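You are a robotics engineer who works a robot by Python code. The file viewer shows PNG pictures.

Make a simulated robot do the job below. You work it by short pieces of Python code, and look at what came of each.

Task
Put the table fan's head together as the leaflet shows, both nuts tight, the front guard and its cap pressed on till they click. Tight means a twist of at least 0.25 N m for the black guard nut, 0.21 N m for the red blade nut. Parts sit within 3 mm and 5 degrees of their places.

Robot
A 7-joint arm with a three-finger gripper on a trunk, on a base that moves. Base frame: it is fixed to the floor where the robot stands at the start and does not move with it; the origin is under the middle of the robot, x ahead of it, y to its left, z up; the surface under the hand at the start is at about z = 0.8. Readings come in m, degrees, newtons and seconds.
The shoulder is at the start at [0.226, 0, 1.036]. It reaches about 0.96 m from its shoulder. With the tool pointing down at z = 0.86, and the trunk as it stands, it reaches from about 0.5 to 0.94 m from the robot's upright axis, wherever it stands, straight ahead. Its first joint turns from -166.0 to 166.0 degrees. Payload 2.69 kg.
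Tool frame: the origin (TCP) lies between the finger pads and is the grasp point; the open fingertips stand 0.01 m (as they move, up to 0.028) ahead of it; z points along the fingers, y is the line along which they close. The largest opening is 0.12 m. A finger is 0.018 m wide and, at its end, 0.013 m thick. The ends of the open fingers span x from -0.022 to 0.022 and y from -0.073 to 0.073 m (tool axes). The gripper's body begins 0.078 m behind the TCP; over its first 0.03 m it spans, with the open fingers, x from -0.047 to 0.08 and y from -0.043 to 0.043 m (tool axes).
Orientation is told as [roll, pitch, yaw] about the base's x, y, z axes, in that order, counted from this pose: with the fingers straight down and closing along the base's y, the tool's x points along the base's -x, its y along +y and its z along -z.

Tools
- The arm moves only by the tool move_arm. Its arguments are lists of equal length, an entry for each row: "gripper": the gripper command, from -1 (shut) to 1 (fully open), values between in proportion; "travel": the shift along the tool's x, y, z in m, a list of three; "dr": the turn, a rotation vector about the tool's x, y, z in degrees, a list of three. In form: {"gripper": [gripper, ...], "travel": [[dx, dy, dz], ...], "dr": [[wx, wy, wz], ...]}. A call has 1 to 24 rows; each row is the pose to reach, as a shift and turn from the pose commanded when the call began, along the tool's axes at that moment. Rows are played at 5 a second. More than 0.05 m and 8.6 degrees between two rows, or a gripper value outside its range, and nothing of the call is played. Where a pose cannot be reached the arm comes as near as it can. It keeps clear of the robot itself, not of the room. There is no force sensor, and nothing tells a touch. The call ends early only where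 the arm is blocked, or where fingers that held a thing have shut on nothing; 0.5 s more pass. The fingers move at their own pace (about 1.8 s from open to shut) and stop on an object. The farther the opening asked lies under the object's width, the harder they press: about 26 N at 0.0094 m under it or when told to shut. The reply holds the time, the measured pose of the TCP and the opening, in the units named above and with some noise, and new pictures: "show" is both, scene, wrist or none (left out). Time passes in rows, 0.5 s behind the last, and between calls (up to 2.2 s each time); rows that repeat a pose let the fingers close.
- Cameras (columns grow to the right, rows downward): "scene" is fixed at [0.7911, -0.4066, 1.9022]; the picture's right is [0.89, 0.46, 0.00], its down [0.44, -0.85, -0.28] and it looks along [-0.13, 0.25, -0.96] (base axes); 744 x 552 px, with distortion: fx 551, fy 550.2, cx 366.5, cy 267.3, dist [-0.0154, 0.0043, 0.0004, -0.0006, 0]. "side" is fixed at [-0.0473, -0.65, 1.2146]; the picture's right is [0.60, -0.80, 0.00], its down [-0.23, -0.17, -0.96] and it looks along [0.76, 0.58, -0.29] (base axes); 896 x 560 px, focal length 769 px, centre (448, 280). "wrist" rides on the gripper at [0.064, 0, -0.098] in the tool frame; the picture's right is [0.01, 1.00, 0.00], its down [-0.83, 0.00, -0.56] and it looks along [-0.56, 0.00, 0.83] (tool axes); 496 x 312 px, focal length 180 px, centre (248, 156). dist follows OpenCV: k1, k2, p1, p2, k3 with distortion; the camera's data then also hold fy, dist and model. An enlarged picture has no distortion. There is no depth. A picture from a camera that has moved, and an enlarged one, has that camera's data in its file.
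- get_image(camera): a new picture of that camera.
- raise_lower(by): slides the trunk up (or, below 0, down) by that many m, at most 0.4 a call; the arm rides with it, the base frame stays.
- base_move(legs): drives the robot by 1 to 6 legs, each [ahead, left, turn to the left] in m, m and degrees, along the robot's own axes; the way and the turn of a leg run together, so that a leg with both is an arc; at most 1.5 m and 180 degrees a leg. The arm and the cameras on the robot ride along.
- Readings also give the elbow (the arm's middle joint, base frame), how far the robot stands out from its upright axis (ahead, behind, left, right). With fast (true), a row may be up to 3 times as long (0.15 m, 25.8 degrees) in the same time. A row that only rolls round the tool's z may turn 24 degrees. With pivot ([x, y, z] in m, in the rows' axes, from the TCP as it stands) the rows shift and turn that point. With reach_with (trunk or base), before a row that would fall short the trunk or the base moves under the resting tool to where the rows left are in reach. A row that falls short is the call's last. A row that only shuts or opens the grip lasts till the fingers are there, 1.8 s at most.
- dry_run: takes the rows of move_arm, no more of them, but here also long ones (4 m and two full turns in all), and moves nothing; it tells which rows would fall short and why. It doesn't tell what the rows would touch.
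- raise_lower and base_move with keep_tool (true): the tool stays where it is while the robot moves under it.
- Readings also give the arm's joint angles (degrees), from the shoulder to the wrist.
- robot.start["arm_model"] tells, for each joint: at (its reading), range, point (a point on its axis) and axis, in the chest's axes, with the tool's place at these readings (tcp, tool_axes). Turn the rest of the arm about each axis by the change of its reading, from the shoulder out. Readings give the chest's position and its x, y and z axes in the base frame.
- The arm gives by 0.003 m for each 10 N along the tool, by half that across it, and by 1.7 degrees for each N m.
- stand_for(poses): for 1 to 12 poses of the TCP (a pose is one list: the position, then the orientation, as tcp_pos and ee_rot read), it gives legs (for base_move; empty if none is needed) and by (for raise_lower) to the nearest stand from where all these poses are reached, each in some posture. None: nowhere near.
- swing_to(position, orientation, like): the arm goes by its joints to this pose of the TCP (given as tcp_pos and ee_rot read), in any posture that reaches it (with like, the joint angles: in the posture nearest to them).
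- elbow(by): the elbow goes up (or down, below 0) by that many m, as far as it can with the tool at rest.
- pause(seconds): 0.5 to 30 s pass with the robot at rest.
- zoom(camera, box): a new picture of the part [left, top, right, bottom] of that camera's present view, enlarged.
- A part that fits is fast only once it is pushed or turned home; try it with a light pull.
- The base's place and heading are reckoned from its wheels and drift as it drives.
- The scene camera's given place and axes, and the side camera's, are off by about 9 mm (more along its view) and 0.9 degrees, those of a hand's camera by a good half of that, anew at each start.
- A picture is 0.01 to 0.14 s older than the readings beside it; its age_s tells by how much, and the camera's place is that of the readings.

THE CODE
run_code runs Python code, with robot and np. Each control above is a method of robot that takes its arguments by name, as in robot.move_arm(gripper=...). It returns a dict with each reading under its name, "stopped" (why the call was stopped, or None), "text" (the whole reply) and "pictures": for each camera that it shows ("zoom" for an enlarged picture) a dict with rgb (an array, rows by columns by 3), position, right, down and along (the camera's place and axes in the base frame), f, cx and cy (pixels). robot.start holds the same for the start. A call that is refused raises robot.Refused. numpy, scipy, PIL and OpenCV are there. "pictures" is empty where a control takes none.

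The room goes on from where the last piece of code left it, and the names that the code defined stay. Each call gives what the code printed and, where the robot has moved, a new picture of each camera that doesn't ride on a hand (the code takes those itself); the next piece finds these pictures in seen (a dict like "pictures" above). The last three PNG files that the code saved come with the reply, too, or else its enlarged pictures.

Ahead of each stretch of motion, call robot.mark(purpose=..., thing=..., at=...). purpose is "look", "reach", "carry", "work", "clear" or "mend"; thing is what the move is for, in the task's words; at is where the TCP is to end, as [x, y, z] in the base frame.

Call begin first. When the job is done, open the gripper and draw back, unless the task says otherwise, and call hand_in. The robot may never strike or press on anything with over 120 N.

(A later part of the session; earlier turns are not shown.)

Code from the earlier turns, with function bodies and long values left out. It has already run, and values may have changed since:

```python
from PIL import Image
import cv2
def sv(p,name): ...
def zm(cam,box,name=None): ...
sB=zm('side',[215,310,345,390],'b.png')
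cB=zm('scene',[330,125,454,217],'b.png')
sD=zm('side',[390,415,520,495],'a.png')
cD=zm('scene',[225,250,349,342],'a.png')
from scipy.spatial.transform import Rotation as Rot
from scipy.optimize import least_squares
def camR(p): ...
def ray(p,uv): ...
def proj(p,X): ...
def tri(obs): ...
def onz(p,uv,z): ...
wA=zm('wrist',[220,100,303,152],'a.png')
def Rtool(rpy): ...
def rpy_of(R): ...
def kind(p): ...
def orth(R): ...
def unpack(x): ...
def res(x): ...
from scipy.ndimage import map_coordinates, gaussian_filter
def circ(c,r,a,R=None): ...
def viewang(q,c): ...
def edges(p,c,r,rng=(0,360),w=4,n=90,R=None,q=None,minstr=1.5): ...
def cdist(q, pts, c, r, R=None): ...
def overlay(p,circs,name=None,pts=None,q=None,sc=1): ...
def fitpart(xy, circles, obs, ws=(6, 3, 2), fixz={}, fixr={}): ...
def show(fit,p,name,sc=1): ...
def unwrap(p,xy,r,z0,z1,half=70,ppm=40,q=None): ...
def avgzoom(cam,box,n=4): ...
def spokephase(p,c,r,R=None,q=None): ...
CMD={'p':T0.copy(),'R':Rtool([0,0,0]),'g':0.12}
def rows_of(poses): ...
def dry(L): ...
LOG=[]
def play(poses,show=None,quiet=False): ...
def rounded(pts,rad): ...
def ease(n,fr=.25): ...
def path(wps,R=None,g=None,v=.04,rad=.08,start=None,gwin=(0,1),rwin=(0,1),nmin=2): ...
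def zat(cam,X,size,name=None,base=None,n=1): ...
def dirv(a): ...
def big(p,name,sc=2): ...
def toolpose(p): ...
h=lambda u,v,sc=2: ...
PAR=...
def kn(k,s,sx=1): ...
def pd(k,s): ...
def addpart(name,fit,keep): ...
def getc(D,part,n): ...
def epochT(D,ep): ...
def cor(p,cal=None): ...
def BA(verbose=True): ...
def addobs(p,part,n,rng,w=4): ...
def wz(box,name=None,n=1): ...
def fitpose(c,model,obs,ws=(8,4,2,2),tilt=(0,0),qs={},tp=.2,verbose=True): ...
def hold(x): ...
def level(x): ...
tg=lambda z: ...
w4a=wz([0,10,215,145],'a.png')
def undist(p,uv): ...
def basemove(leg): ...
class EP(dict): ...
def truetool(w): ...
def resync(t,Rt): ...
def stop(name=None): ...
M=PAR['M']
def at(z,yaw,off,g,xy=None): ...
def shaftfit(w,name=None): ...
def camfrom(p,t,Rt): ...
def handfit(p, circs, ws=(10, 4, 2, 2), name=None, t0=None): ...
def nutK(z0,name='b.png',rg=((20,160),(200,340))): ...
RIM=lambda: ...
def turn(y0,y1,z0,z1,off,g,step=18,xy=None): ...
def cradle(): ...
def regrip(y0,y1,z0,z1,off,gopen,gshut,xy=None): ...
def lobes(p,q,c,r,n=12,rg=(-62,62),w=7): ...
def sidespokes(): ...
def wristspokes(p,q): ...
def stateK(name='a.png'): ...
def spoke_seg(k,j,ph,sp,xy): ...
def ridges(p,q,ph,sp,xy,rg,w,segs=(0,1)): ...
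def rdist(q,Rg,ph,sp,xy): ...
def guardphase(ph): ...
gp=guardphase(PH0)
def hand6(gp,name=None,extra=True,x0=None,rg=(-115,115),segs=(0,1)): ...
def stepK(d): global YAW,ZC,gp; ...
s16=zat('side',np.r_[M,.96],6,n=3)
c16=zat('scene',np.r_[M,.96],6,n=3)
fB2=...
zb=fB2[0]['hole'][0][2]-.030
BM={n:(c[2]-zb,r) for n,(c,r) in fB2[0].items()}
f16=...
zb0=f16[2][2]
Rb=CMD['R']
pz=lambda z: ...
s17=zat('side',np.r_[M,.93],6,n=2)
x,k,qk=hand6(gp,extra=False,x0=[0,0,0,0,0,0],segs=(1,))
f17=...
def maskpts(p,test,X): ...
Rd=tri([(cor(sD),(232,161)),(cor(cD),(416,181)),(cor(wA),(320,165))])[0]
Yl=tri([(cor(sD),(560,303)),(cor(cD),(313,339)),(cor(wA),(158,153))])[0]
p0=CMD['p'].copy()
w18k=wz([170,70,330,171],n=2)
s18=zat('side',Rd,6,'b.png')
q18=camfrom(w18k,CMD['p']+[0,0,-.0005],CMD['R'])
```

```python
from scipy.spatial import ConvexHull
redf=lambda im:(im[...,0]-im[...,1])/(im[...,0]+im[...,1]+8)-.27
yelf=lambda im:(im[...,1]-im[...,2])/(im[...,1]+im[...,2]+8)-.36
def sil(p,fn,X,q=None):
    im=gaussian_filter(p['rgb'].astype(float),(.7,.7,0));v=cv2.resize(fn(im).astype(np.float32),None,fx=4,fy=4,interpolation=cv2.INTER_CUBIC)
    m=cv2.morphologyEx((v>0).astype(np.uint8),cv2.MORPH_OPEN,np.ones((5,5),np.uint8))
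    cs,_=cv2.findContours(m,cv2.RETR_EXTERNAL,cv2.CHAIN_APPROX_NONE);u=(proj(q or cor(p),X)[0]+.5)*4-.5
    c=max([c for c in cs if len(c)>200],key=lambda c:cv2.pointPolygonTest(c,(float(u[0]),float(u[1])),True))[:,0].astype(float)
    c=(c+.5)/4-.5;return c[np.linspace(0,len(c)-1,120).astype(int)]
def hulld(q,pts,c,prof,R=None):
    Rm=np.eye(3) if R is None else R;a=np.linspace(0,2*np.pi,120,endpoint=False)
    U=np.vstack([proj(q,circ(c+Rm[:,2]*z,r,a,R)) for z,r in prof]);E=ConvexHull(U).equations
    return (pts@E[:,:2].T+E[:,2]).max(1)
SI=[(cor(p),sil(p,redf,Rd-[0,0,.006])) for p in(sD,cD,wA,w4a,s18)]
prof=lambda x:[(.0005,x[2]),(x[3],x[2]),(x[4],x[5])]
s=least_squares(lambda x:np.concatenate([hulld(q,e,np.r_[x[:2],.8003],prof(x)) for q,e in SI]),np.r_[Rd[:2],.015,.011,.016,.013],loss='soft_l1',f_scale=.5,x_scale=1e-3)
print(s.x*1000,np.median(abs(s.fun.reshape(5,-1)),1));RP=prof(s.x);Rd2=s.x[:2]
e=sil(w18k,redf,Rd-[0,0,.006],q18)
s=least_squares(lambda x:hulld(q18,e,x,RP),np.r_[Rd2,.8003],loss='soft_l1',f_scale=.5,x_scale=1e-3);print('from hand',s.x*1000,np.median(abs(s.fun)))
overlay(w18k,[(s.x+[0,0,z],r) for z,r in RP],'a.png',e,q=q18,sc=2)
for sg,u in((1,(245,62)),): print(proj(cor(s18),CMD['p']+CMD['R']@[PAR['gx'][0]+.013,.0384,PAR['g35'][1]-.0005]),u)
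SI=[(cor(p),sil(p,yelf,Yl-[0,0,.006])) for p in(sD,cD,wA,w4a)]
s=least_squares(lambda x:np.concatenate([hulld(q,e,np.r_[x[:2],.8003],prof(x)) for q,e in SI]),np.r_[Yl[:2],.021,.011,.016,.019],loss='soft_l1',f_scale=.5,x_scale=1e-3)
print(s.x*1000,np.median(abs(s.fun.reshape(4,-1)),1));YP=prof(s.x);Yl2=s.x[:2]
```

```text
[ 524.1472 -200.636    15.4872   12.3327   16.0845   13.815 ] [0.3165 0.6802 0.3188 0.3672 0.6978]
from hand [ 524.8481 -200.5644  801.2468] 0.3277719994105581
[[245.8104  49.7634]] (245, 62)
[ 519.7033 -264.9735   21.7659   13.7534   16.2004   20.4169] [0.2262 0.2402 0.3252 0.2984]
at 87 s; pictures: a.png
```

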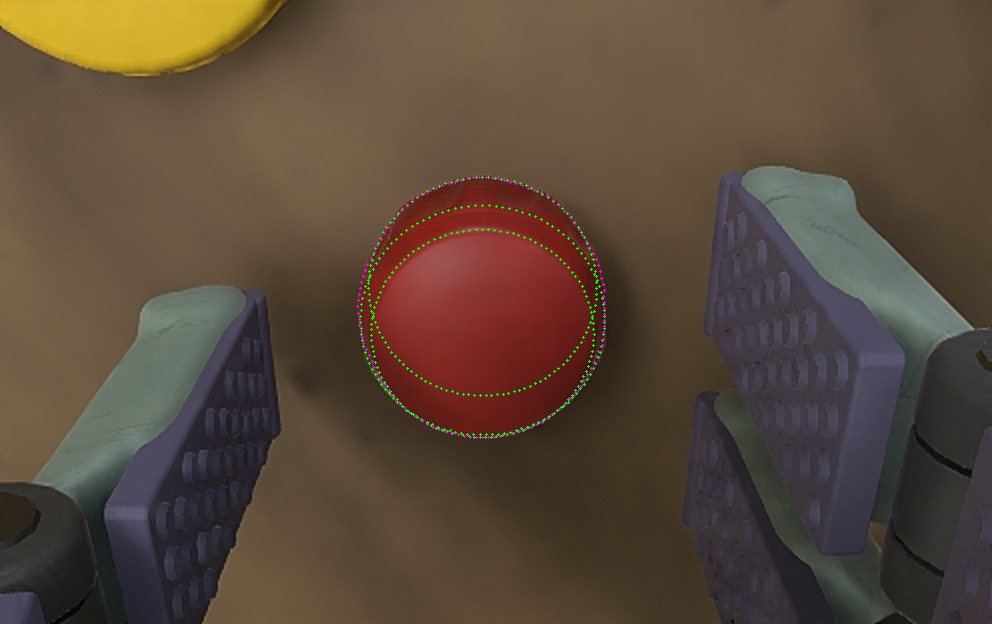

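```python
G4=np.array([.5247,-.2007,.8325]);Rg=CMD['R']
r=play(path([G4],g=.042,v=.01)+[(G4,Rg,.018)])
assert .026<r['grip_width']<.034
robot.mark(purpose='carry',thing='red blade nut',at=[float(M[0]),float(M[1]),.97])
r=play(path([G4+[0,0,.168],[M[0],M[1],1.0],[M[0],M[1],.982]],v=.036,rad=.04))
s19=zat('side',np.r_[M,.95],6,n=3);c19=zat('scene',np.r_[M,.95],6,n=2)
x,k,qk=hand6(gp,extra=False,x0=[0,0,-.0003,0,0,0],segs=(1,))
def vis(e,p,q,c,pr,tol): return e[abs(hulld(q,e,c,pr))<tol]
def fitsil(c,pr,obs,fn,tp=.02):
    E=[sil(p,fn,np.array(c)+[0,0,.008],q) for p,q in obs];x=np.r_[c,0,0]
    Rr=lambda x:Rot.from_rotvec([x[3],x[4],0]).as_matrix()
    for fs in(3,.5):
        s=least_squares(lambda x:np.concatenate([hulld(q,e,x[:3],pr,Rr(x)) for (p,q),e in zip(obs,E)]+[np.tile(x[3:]/tp/3,9)]),x,loss='cauchy',f_scale=fs,x_scale=1e-3);x=s.x
    print('pos',np.round(x[:3]*1000,2),'tilt',np.round(np.degrees(x[3:]),2),np.median(abs(s.fun)));return x,[(x[:3]+Rr(x)[:,2]*z,r,Rr(x)) for z,r in pr],E
xr,cc,E=fitsil(np.r_[M,.951],RP,[(k,qk),(s19,cor(s19))],redf)
overlay(k,cc,'a.png',E[0],q=qk,sc=2);overlay(s19,cc,'b.png',E[1]);overlay(c19,cc,'c.png')
```

```text
t 88.3 tcp [0.5242, -0.1998, 0.8291] [0.2, -0.3, 50.1] w 0.0307 err mm [-0.5  0.9 -3.4] deg [ 0.36 -0.04  0.1 ] q [-31.9, 100.9, 89.6, 131.5, -98.4, -83.5, -149.3] stopped None
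t 91.3 tcp [0.5868, -0.0431, 0.9794] [0.0, -0.1, 49.8] w 0.0307 err mm [-1.   0.6 -2.6] deg [ 0.08 -0.06 -0.2 ] q [-58.0, 103.8, 67.2, 123.2, -114.3, -100.7, -120.4] stopped None
hand-cmd mm [-0.66  1.   -0.38] deg [-0.04  0.   -0.02] 52 0.07
pos [587.43 -42.71 950.37] tilt [-0.26  0.19] 0.9699289025014366
at 91 s; pictures: scene, side, a.png, b.png, c.png
```

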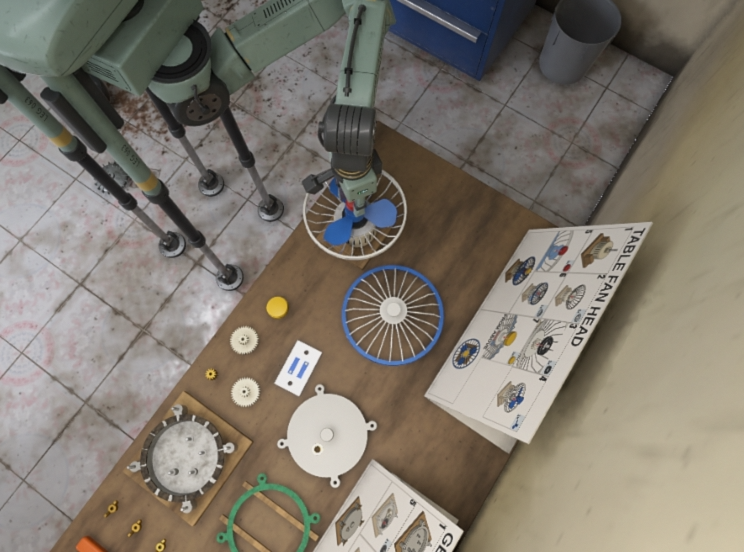

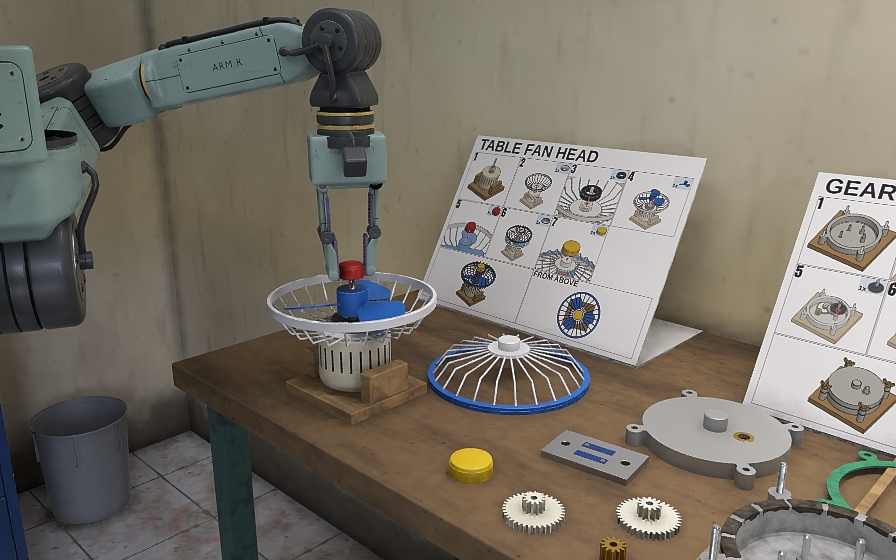

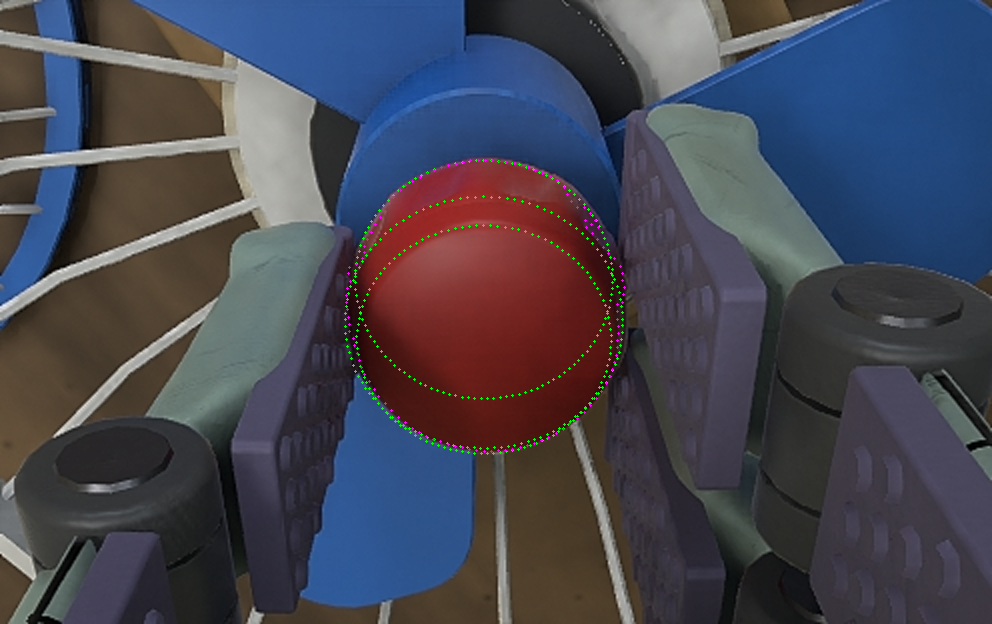

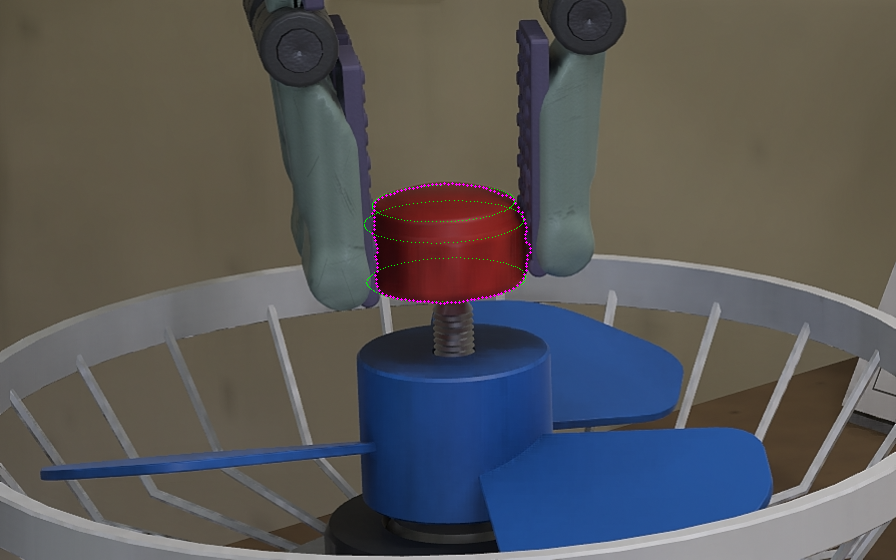

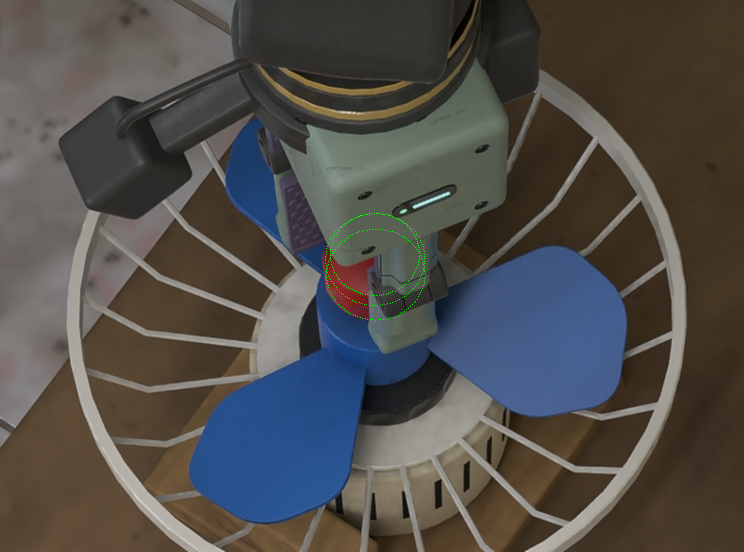

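```python
offR=np.array([0,0,CMD['p'][2]-xr[2]]);print(offR)
CMD['p']=CMD['p']+np.r_[xr[:2]-M,0];YAW=50.
r=play([at(z,YAW,offR,.018) for z in(.949,.9465,.944,.9415,.940,.9387)]);ZC=.9387
def nutR(z0,name='b.png'):
    s=zat('side',np.r_[M,.95],6,n=2);q=cor(s);im=gaussian_filter(s['rgb'].astype(float),(.7,.7,0));v=np.clip(redf(im)*8,-1,1)
    zs=np.arange(z0-.004,z0+.008,.00005);a=viewang(q,np.r_[M,z0]);sc=[]
    for z in zs:
        t=proj(q,circ(np.r_[M,z+RP[2][0]],RP[2][1],a+np.radians(np.linspace(125,235,60))));b=proj(q,circ(np.r_[M,z+RP[0][0]],RP[0][1],a+np.radians(np.linspace(-55,55,60))))
        g=lambda u,d:map_coordinates(v,(u+[0,d]).T[::-1],order=1)
        sc.append(np.sum(np.maximum(g(t,1)-g(t,-1),0))+np.sum(np.maximum(g(b,-1)-g(b,1),0)))
    z=zs[np.argmax(sc)];print('red nut bottom z',round(z*1000,2),'score',round(max(sc)))
    overlay(s,[(np.r_[M,z+zz],r) for zz,r in RP],name);return z
z=nutR(.939);x,k,qk=hand6(gp,extra=False,x0=[0,0,.001,0,0,0],segs=(1,));big(k,'a.png')
```

```text
[0.     0.     0.0316]
t 92.7 tcp [0.5889, -0.0424, 0.9712] [0.1, -0.2, 50.1] w 0.0307 err mm [1.1 1.3 0.9] deg [ 0.22 -0.05  0.1 ] q [-57.9, 103.2, 68.3, 123.9, -113.1, -100.1, -120.8] stopped None
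red nut bottom z 940.95 score 121
hand-cmd mm [0.21 0.43 1.94] deg [-0.01 -0.02  0.01] 47 0.08
at 93 s; pictures: scene, side, b.png, a.png
```

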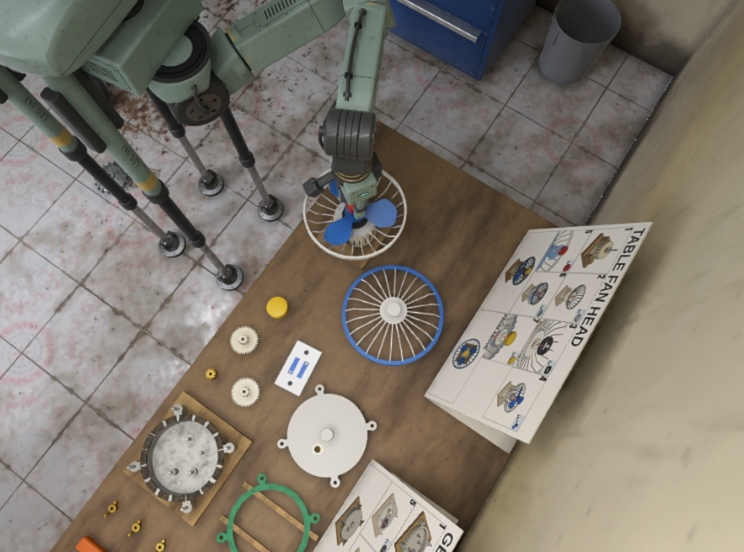

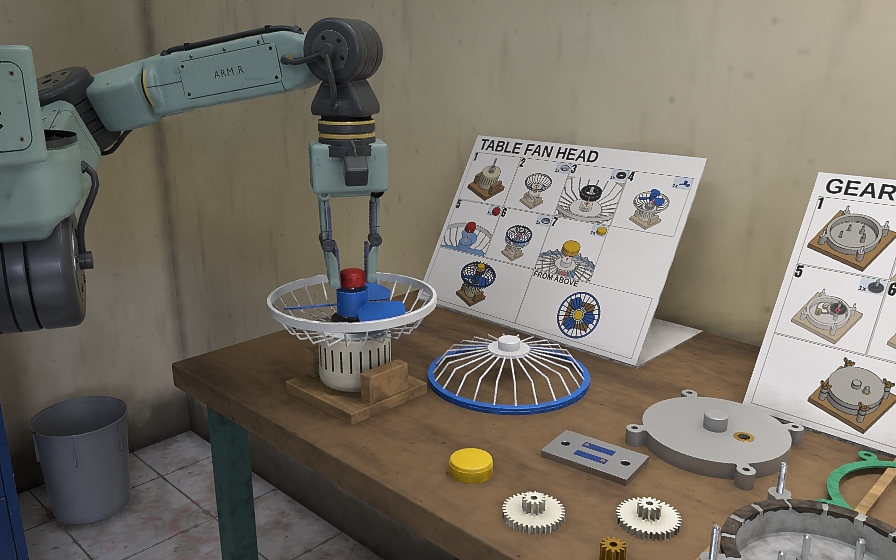

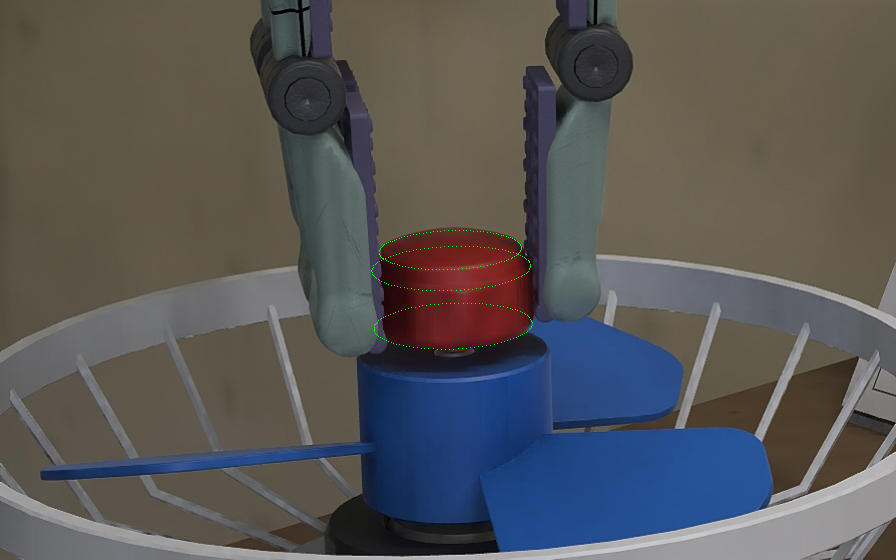

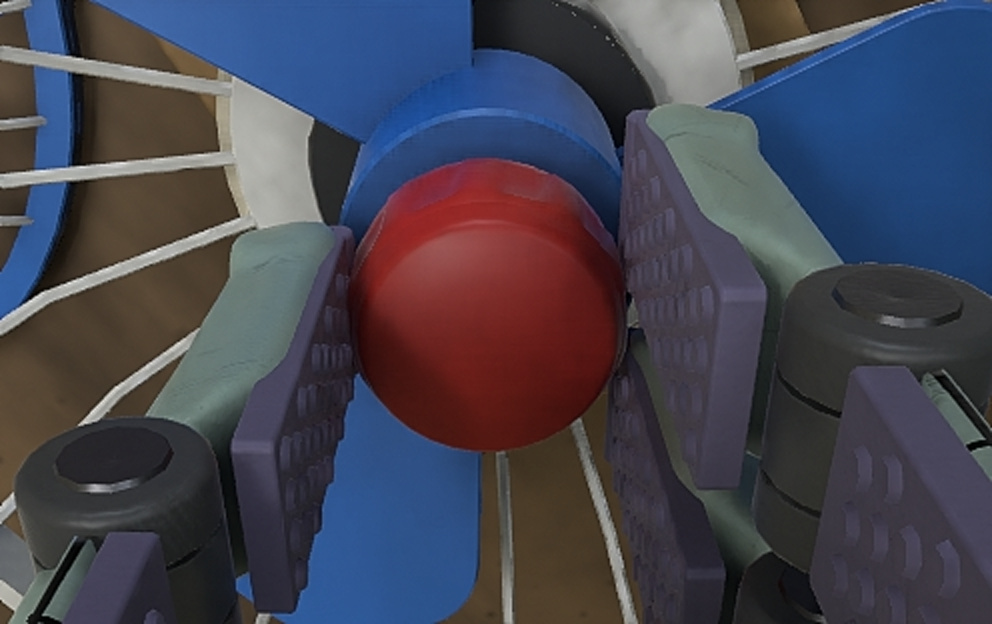

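```python
robot.mark(purpose='work',thing='red blade nut',at=[float(M[0]),float(M[1]),.968])
CMD['p']=CMD['p']+[.0002,.0003,0]
r=play(turn(50,-136,.9387,.9388,offR,.018,step=20));YAW=-136;ZC=.9388
z=nutR(.939);x,k,qk=hand6(gp,extra=False,x0=[0,0,.001,0,0,0],segs=(1,));big(k,'a.png')
if z<.9406:
    r=play(turn(-136,-238,ZC,ZC-.0004,offR,.018,step=20));YAW=-238;ZC-=.0004
    z2=nutR(.939,'c.png')
```

```text
t 95.3 tcp [0.5864, -0.0444, 0.9697] [0.3, -0.1, -136.3] w 0.0307 err mm [-1.4 -0.7 -0.7] deg [-0.29 -0.14 -0.3 ] q [-58.7, 104.5, 69.0, 124.1, -114.0, -98.2, 66.2] stopped None
red nut bottom z 940.3 score 116
hand-cmd mm [0.06 0.04 1.05] deg [-0.34 -0.05 -0.  ] 51 0.13
t 96.8 tcp [0.5882, -0.0416, 0.9691] [0.1, -0.1, 122.1] w 0.0307 err mm [ 0.4  2.1 -0.9] deg [0.03 0.14 0.1 ] q [-56.5, 99.5, 66.4, 123.9, -111.7, -103.5, 165.8] stopped None
red nut bottom z 939.95 score 22
at 97 s; pictures: scene, side, b.png, a.png, c.png
```

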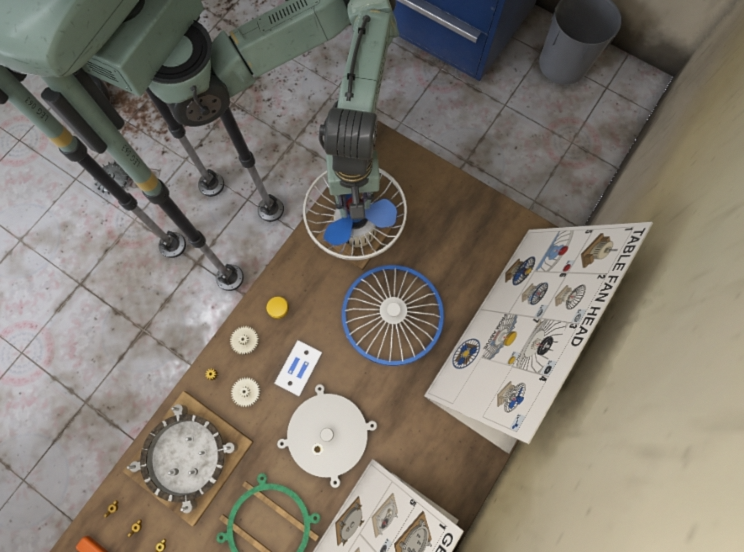

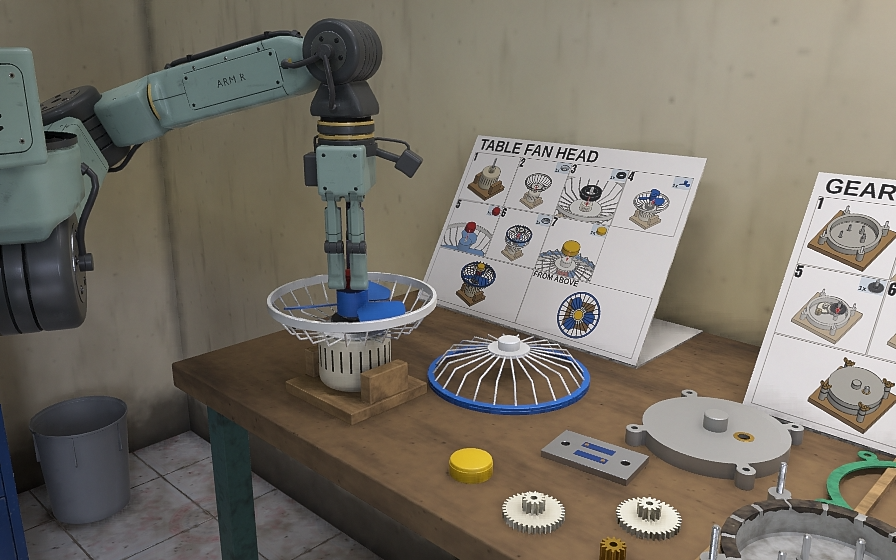

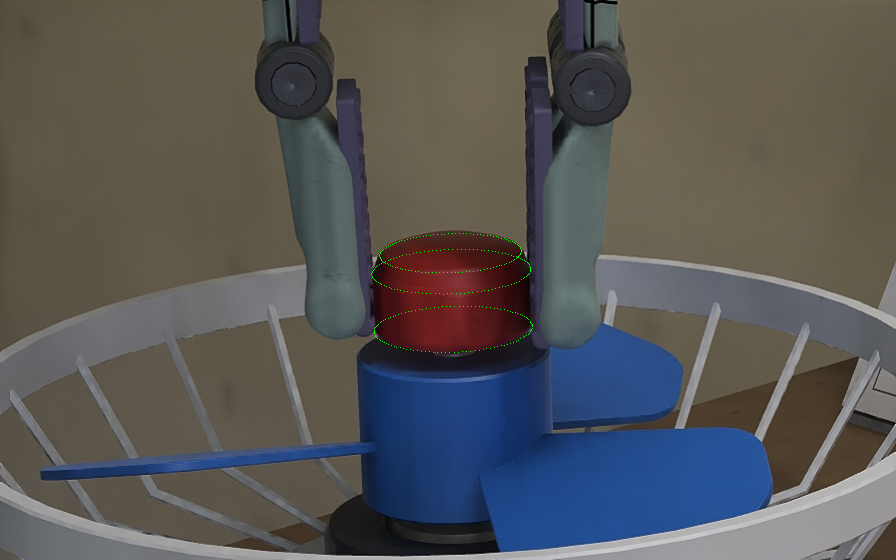

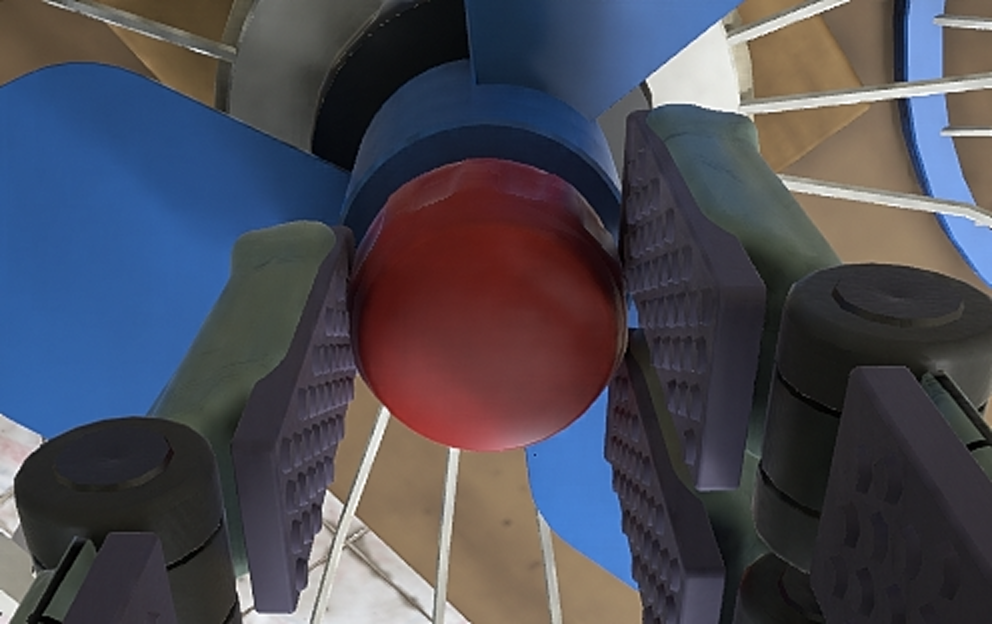

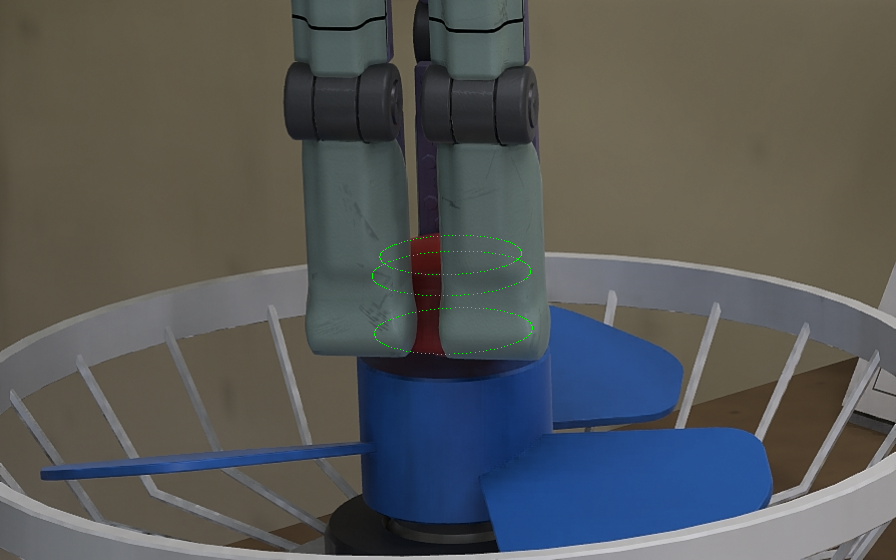

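```python
zn=.93995
for i in range(2):
    r=regrip(YAW,92,ZC,zn-.0003,offR,.042,.018)
    z=nutR(zn-.001,'c.png')
    r=play(turn(92,-238,zn-.0003,zn-.0016,offR,.018,step=21));YAW=-238;ZC=zn-.0016;zn-=.001146
    z=nutR(zn-.001)
x,k,qk=hand6(gp,extra=False,x0=[0,0,0,0,0,0],segs=(1,));big(k,'a.png')
```

```text
t 101.7 tcp [0.5885, -0.0439, 0.969] [0.1, -0.1, 91.8] w 0.0312 err mm [ 0.7 -0.2 -2.3] deg [ 0.1  0.1 -0.2] q [-61.3, 112.7, 72.6, 123.8, -118.3, -91.0, -158.2] stopped None
red nut bottom z 940.55 score 25
t 105.9 tcp [0.5888, -0.0425, 0.9688] [0.1, 0.1, 121.9] w 0.0312 err mm [ 1.   1.2 -1.2] deg [-0.14  0.03 -0.1 ] q [-55.8, 97.8, 65.8, 124.0, -110.6, -104.9, 165.2] stopped None
red nut bottom z 938.6 score 16
t 111.2 tcp [0.5884, -0.0428, 0.9689] [-0.3, -0.1, 91.8] w 0.0312 err mm [ 0.6  0.9 -1.2] deg [ 0.11 -0.3  -0.2 ] q [-61.3, 112.2, 72.6, 124.2, -117.6, -91.0, -158.7] stopped None
red nut bottom z 939.35 score 23
t 115.5 tcp [0.5874, -0.0434, 0.9674] [-0.3, 0.0, 122.0] w 0.0312 err mm [-0.4  0.3 -1.4] deg [ 0.16 -0.25 -0.  ] q [-55.7, 97.6, 65.9, 124.2, -110.2, -105.1, 165.0] stopped None
red nut bottom z 938.41 score 12
hand-cmd mm [ 0.66 -0.69 -0.39] deg [-0.06  0.01  0.12] 54 0.07
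at 115 s; pictures: scene, side, c.png, b.png, a.png
```

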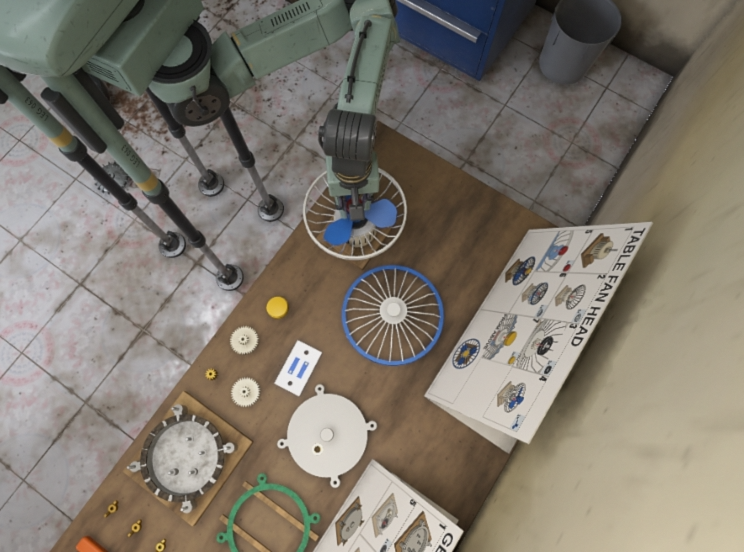

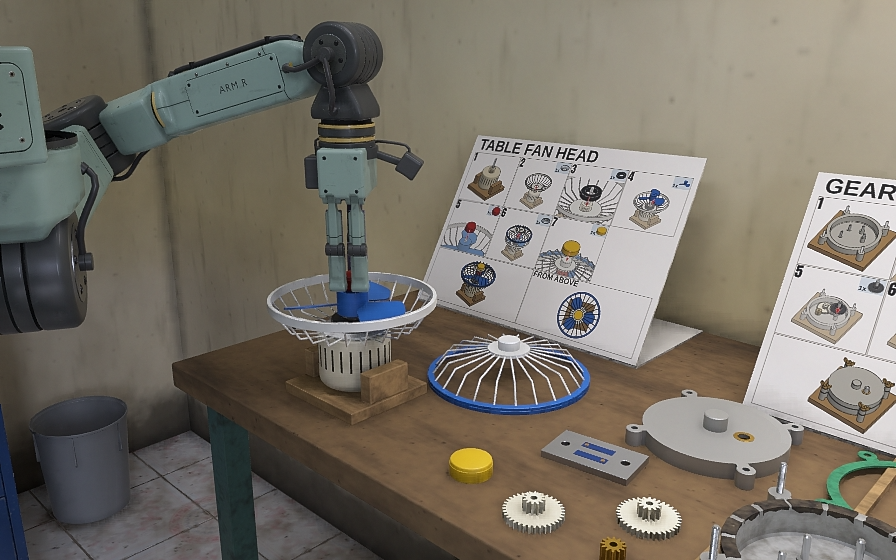

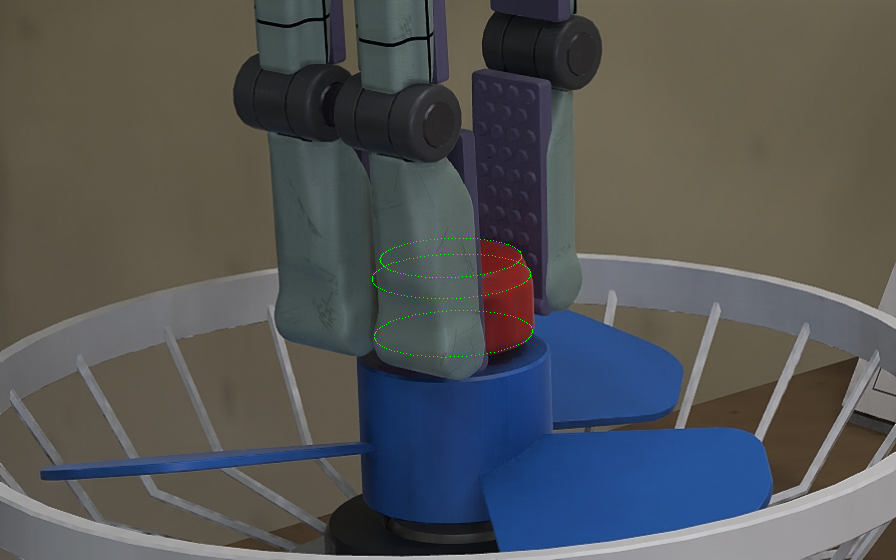

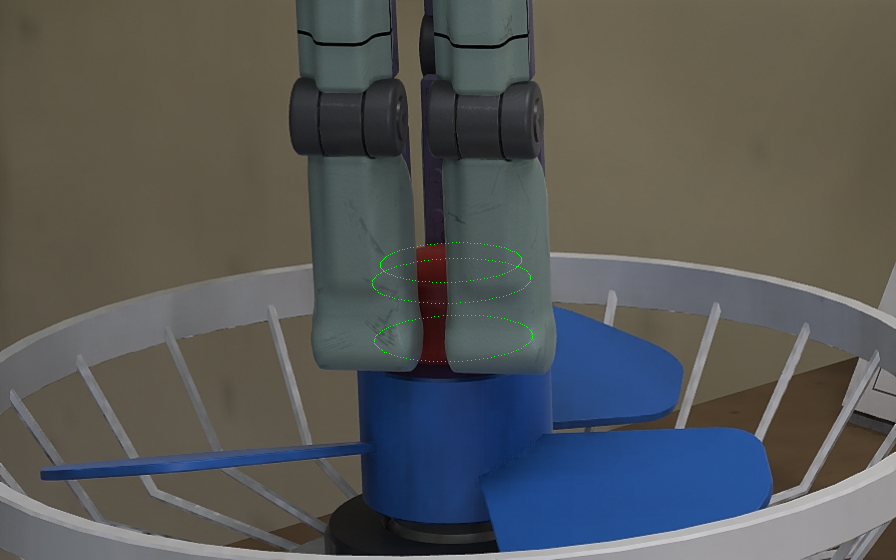

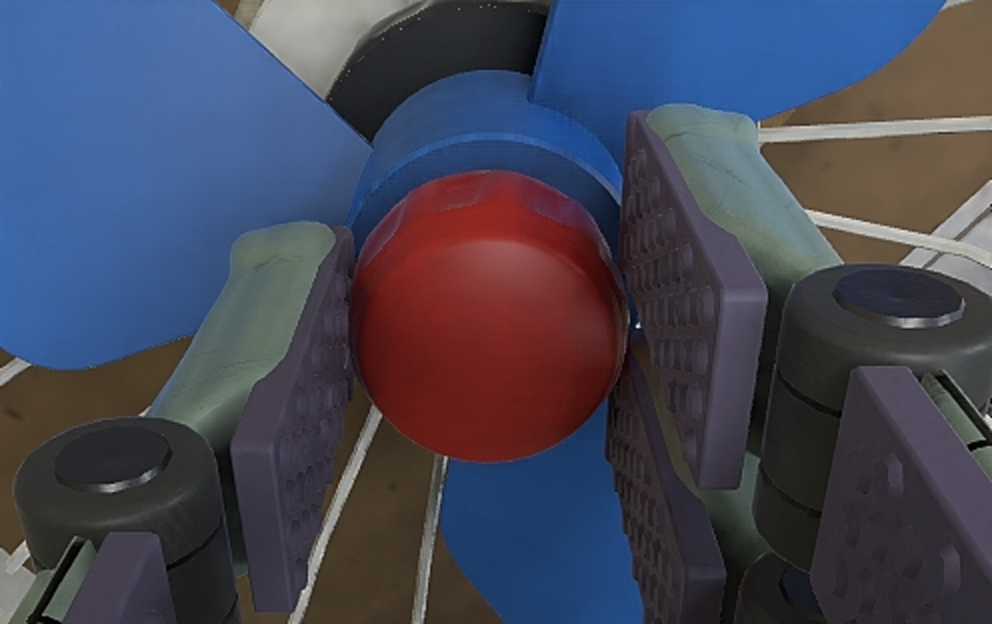

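```python
Mx=M+[-.0001,.0007]
r=regrip(YAW,92,ZC,zn-.0002,offR,.042,.018,xy=Mx)
x,k,qk=hand6(gp,extra=False,segs=(1,));big(k,'c.png')
r=play(turn(92,-136,zn-.0002,zn-.0011,offR,.018,step=21,xy=Mx));YAW=-136;ZC=zn-.0011;zn-=.00079
z=nutR(zn-.001);x,k,qk=hand6(gp,extra=False,segs=(1,));big(k,'a.png');print(zn,lobes(k,qk,np.r_[M,zn+.0005],.0155,n=10,w=4))
```

```text
t 120.4 tcp [0.5871, -0.0434, 0.9675] [-0.3, -0.3, 92.0] w 0.0312 err mm [-0.6 -0.4 -1.6] deg [ 0.31 -0.29 -0.  ] q [-61.2, 111.9, 72.4, 124.2, -117.5, -91.4, -159.0] stopped None
hand-cmd mm [ 0.28 -1.28 -0.52] deg [ 0.09 -0.07  0.15] 59 0.08
t 123.4 tcp [0.5883, -0.0424, 0.9661] [-0.2, 0.1, -136.3] w 0.0312 err mm [ 0.6  0.6 -2.1] deg [ 0.21  0.07 -0.3 ] q [-57.9, 102.7, 68.6, 124.2, -112.7, -100.0, 65.4] stopped None
red nut bottom z 936.77 score 102
hand-cmd mm [ 0.77 -0.02 -0.46] deg [-0.07  0.02 -0.05] 55 0.08
0.936868 (-15.1, 0.08)
at 123 s; pictures: scene, side, c.png, b.png, a.png
```

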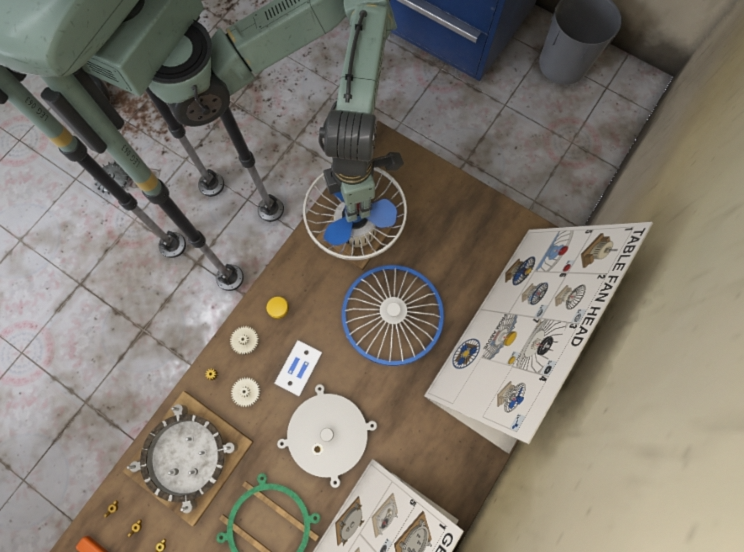

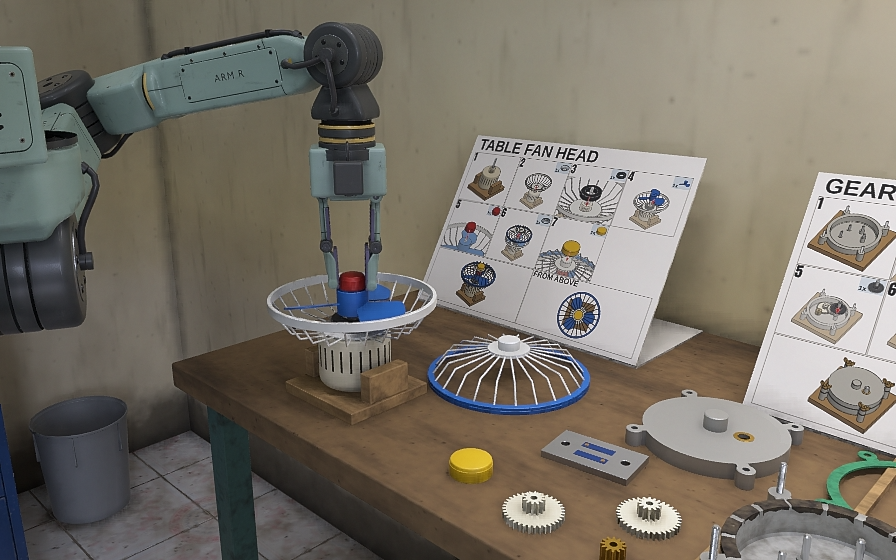

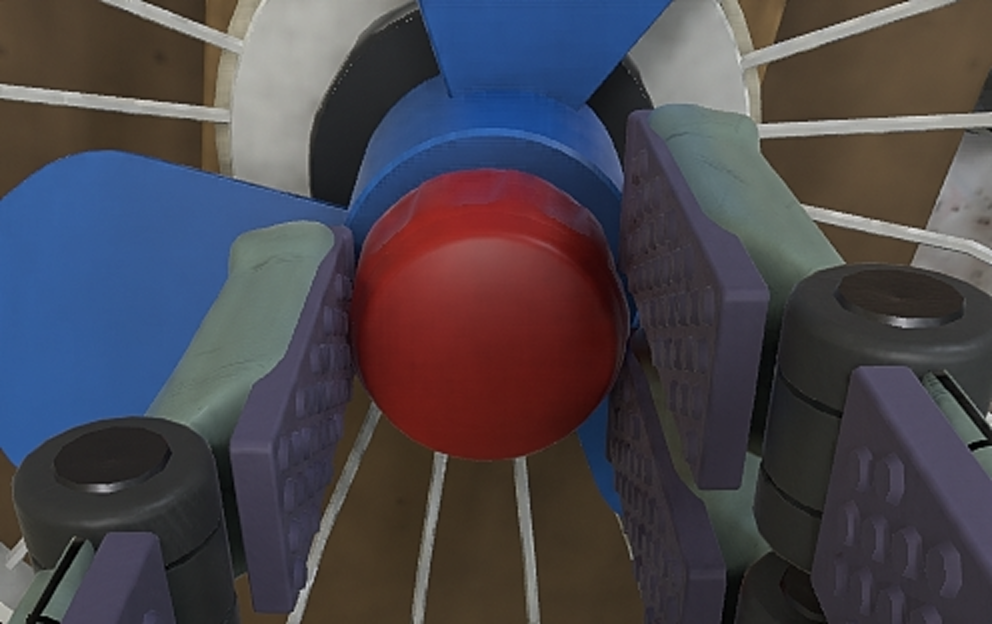

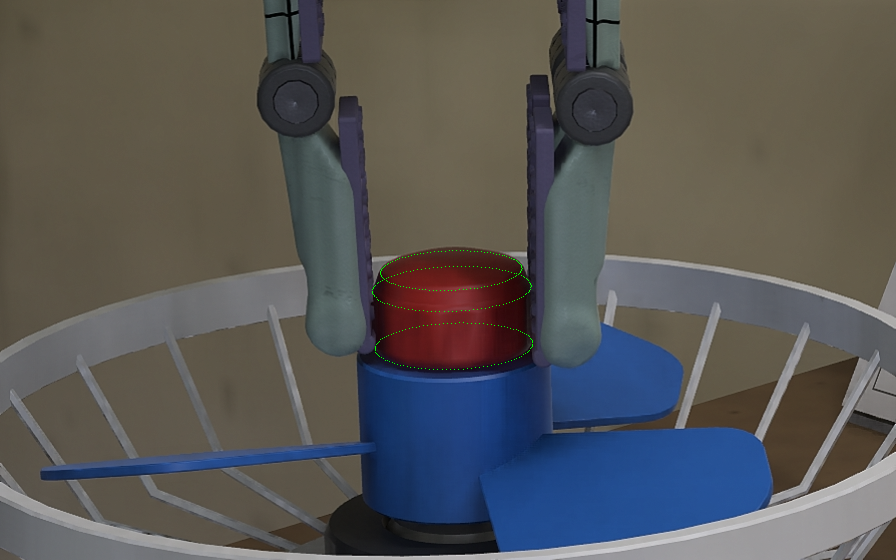

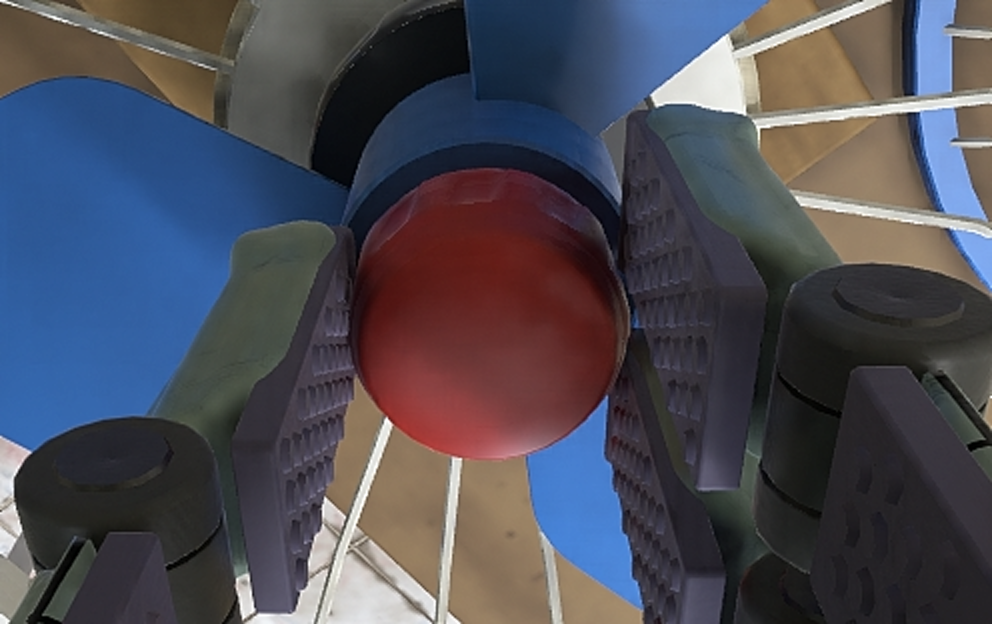

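```python
def stepR(d,step=12):
    global YAW,ZC,zn
    r=play(turn(YAW,YAW-d,ZC,ZC-d/360*.00125,offR,CMD['g'],step=step,xy=Mx));YAW-=d;ZC-=d/360*.00125;zn-=d/360*.00125
    x,k,qk=hand6(gp,extra=False,segs=(1,));big(k,'a.png');z=nutR(zn-.002);print('yaw',YAW,'expected z',zn);return np.degrees(x[5])
print(stepR(100,16))
```

```text
t 125.3 tcp [0.5883, -0.0428, 0.9657] [-0.1, 0.2, 123.8] w 0.0312 err mm [ 0.6  0.2 -2.1] deg [-0.11 -0.19 -0.2 ] q [-56.1, 97.9, 66.4, 124.3, -110.3, -104.4, 163.4] stopped None
hand-cmd mm [ 0.63 -1.18 -0.47] deg [-0.1   0.05 -0.03] 52 0.08
red nut bottom z 937.17 score 14
yaw -236 expected z 0.9365207777777778
-0.032441406765553134
at 125 s; pictures: scene, side, a.png, b.png
```

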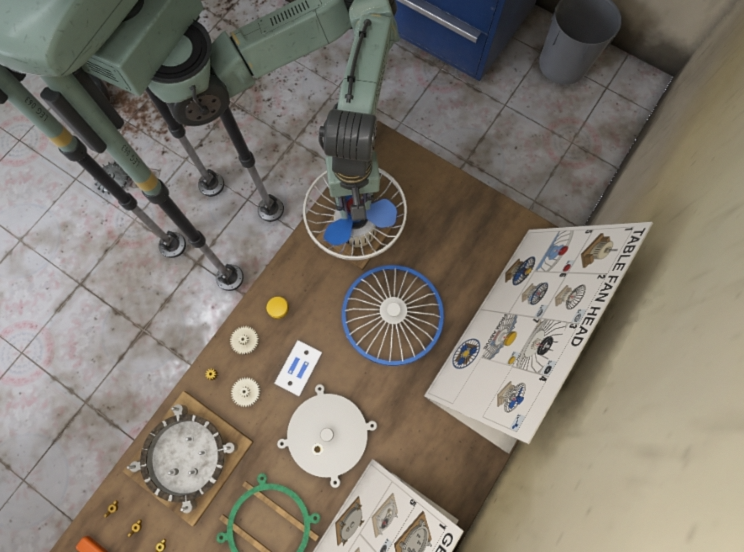

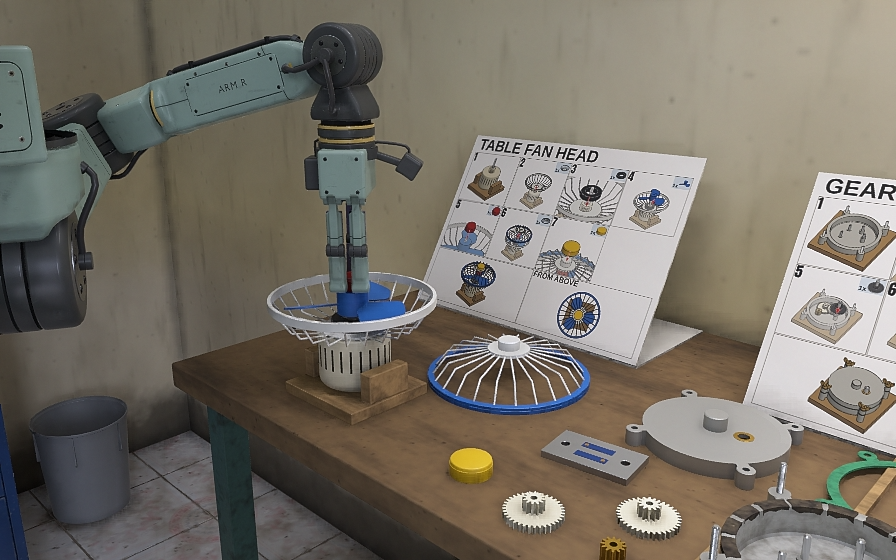

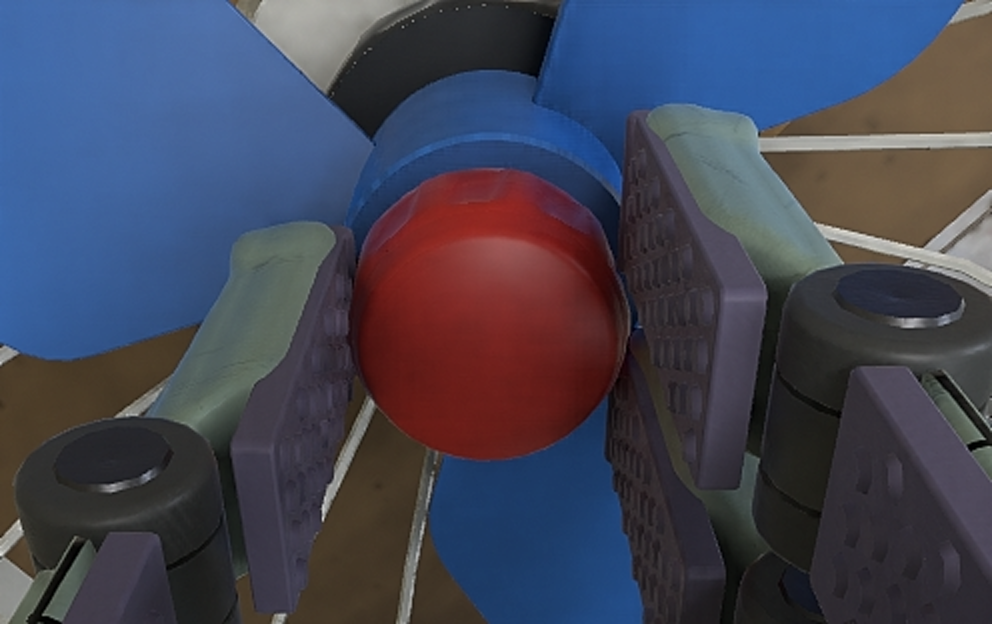

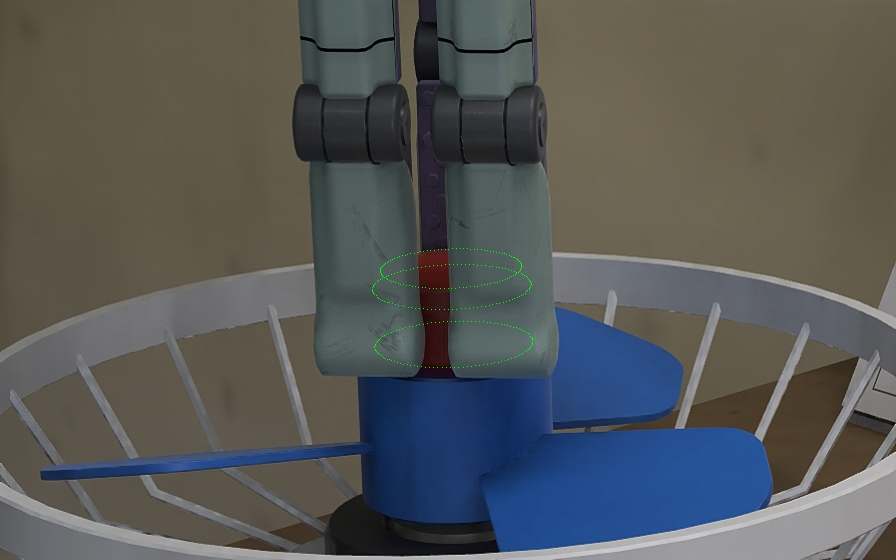

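```python
Mx=M+[.0002,.0009];zn=.93645
r=regrip(YAW,44,ZC,zn,offR,.042,.018,xy=Mx);YAW=44;ZC=zn
z=nutR(zn-.002);x,k,qk=hand6(gp,extra=False,segs=(1,));big(k,'c.png')
s20=zat('side',np.r_[M,.94],6,n=4);u=proj(cor(s20),np.r_[M,.94])[0].astype(int)
Image.fromarray(np.clip(cv2.resize(s20['rgb'][u[1]-90:u[1]+70,u[0]-120:u[0]+120],None,fx=4,fy=4,interpolation=cv2.INTER_CUBIC)*1.6,0,255).astype(np.uint8)).save('a.png')
f=fitpart(M,{'hub':(.936,.0186),'hb':(.9065,.01877)},[(s20,'hub',(-50,50)),(s20,'hb',(-70,10))],ws=(2,))
print([onz(cor(s20),proj(cor(s20),np.r_[f[0]['hb'][0]]+dirv(223.7)*f[0]['hb'][1])[0],zz)[:2]-M-dirv(223.7)[:2]*.01877 for zz in(.906,.9065,.907)])
```

```text
t 130.3 tcp [0.5887, -0.0435, 0.9671] [0.0, 0.0, 43.8] w 0.0305 err mm [ 0.7 -0.7 -1. ] deg [ 0.   0.  -0.2] q [-60.7, 110.4, 72.0, 124.2, -116.7, -92.5, -111.3] stopped None
red nut bottom z 936.6 score 131
hand-cmd mm [-0.23 -1.13 -0.33] deg [-0.04 -0.03 -0.13] 55 0.06
xy [ 0.5879 -0.0436] {'hub': (np.float64(0.9362), np.float64(36.75)), 'hb': (np.float64(0.9068), np.float64(38.19))} [(30, 0.04), (90, 0.09)]
[array([0.0015, 0.0016]), array([0.0005, 0.0006]), array([-0.0006, -0.0004])]
at 130 s; pictures: scene, side, b.png, c.png, a.png
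```

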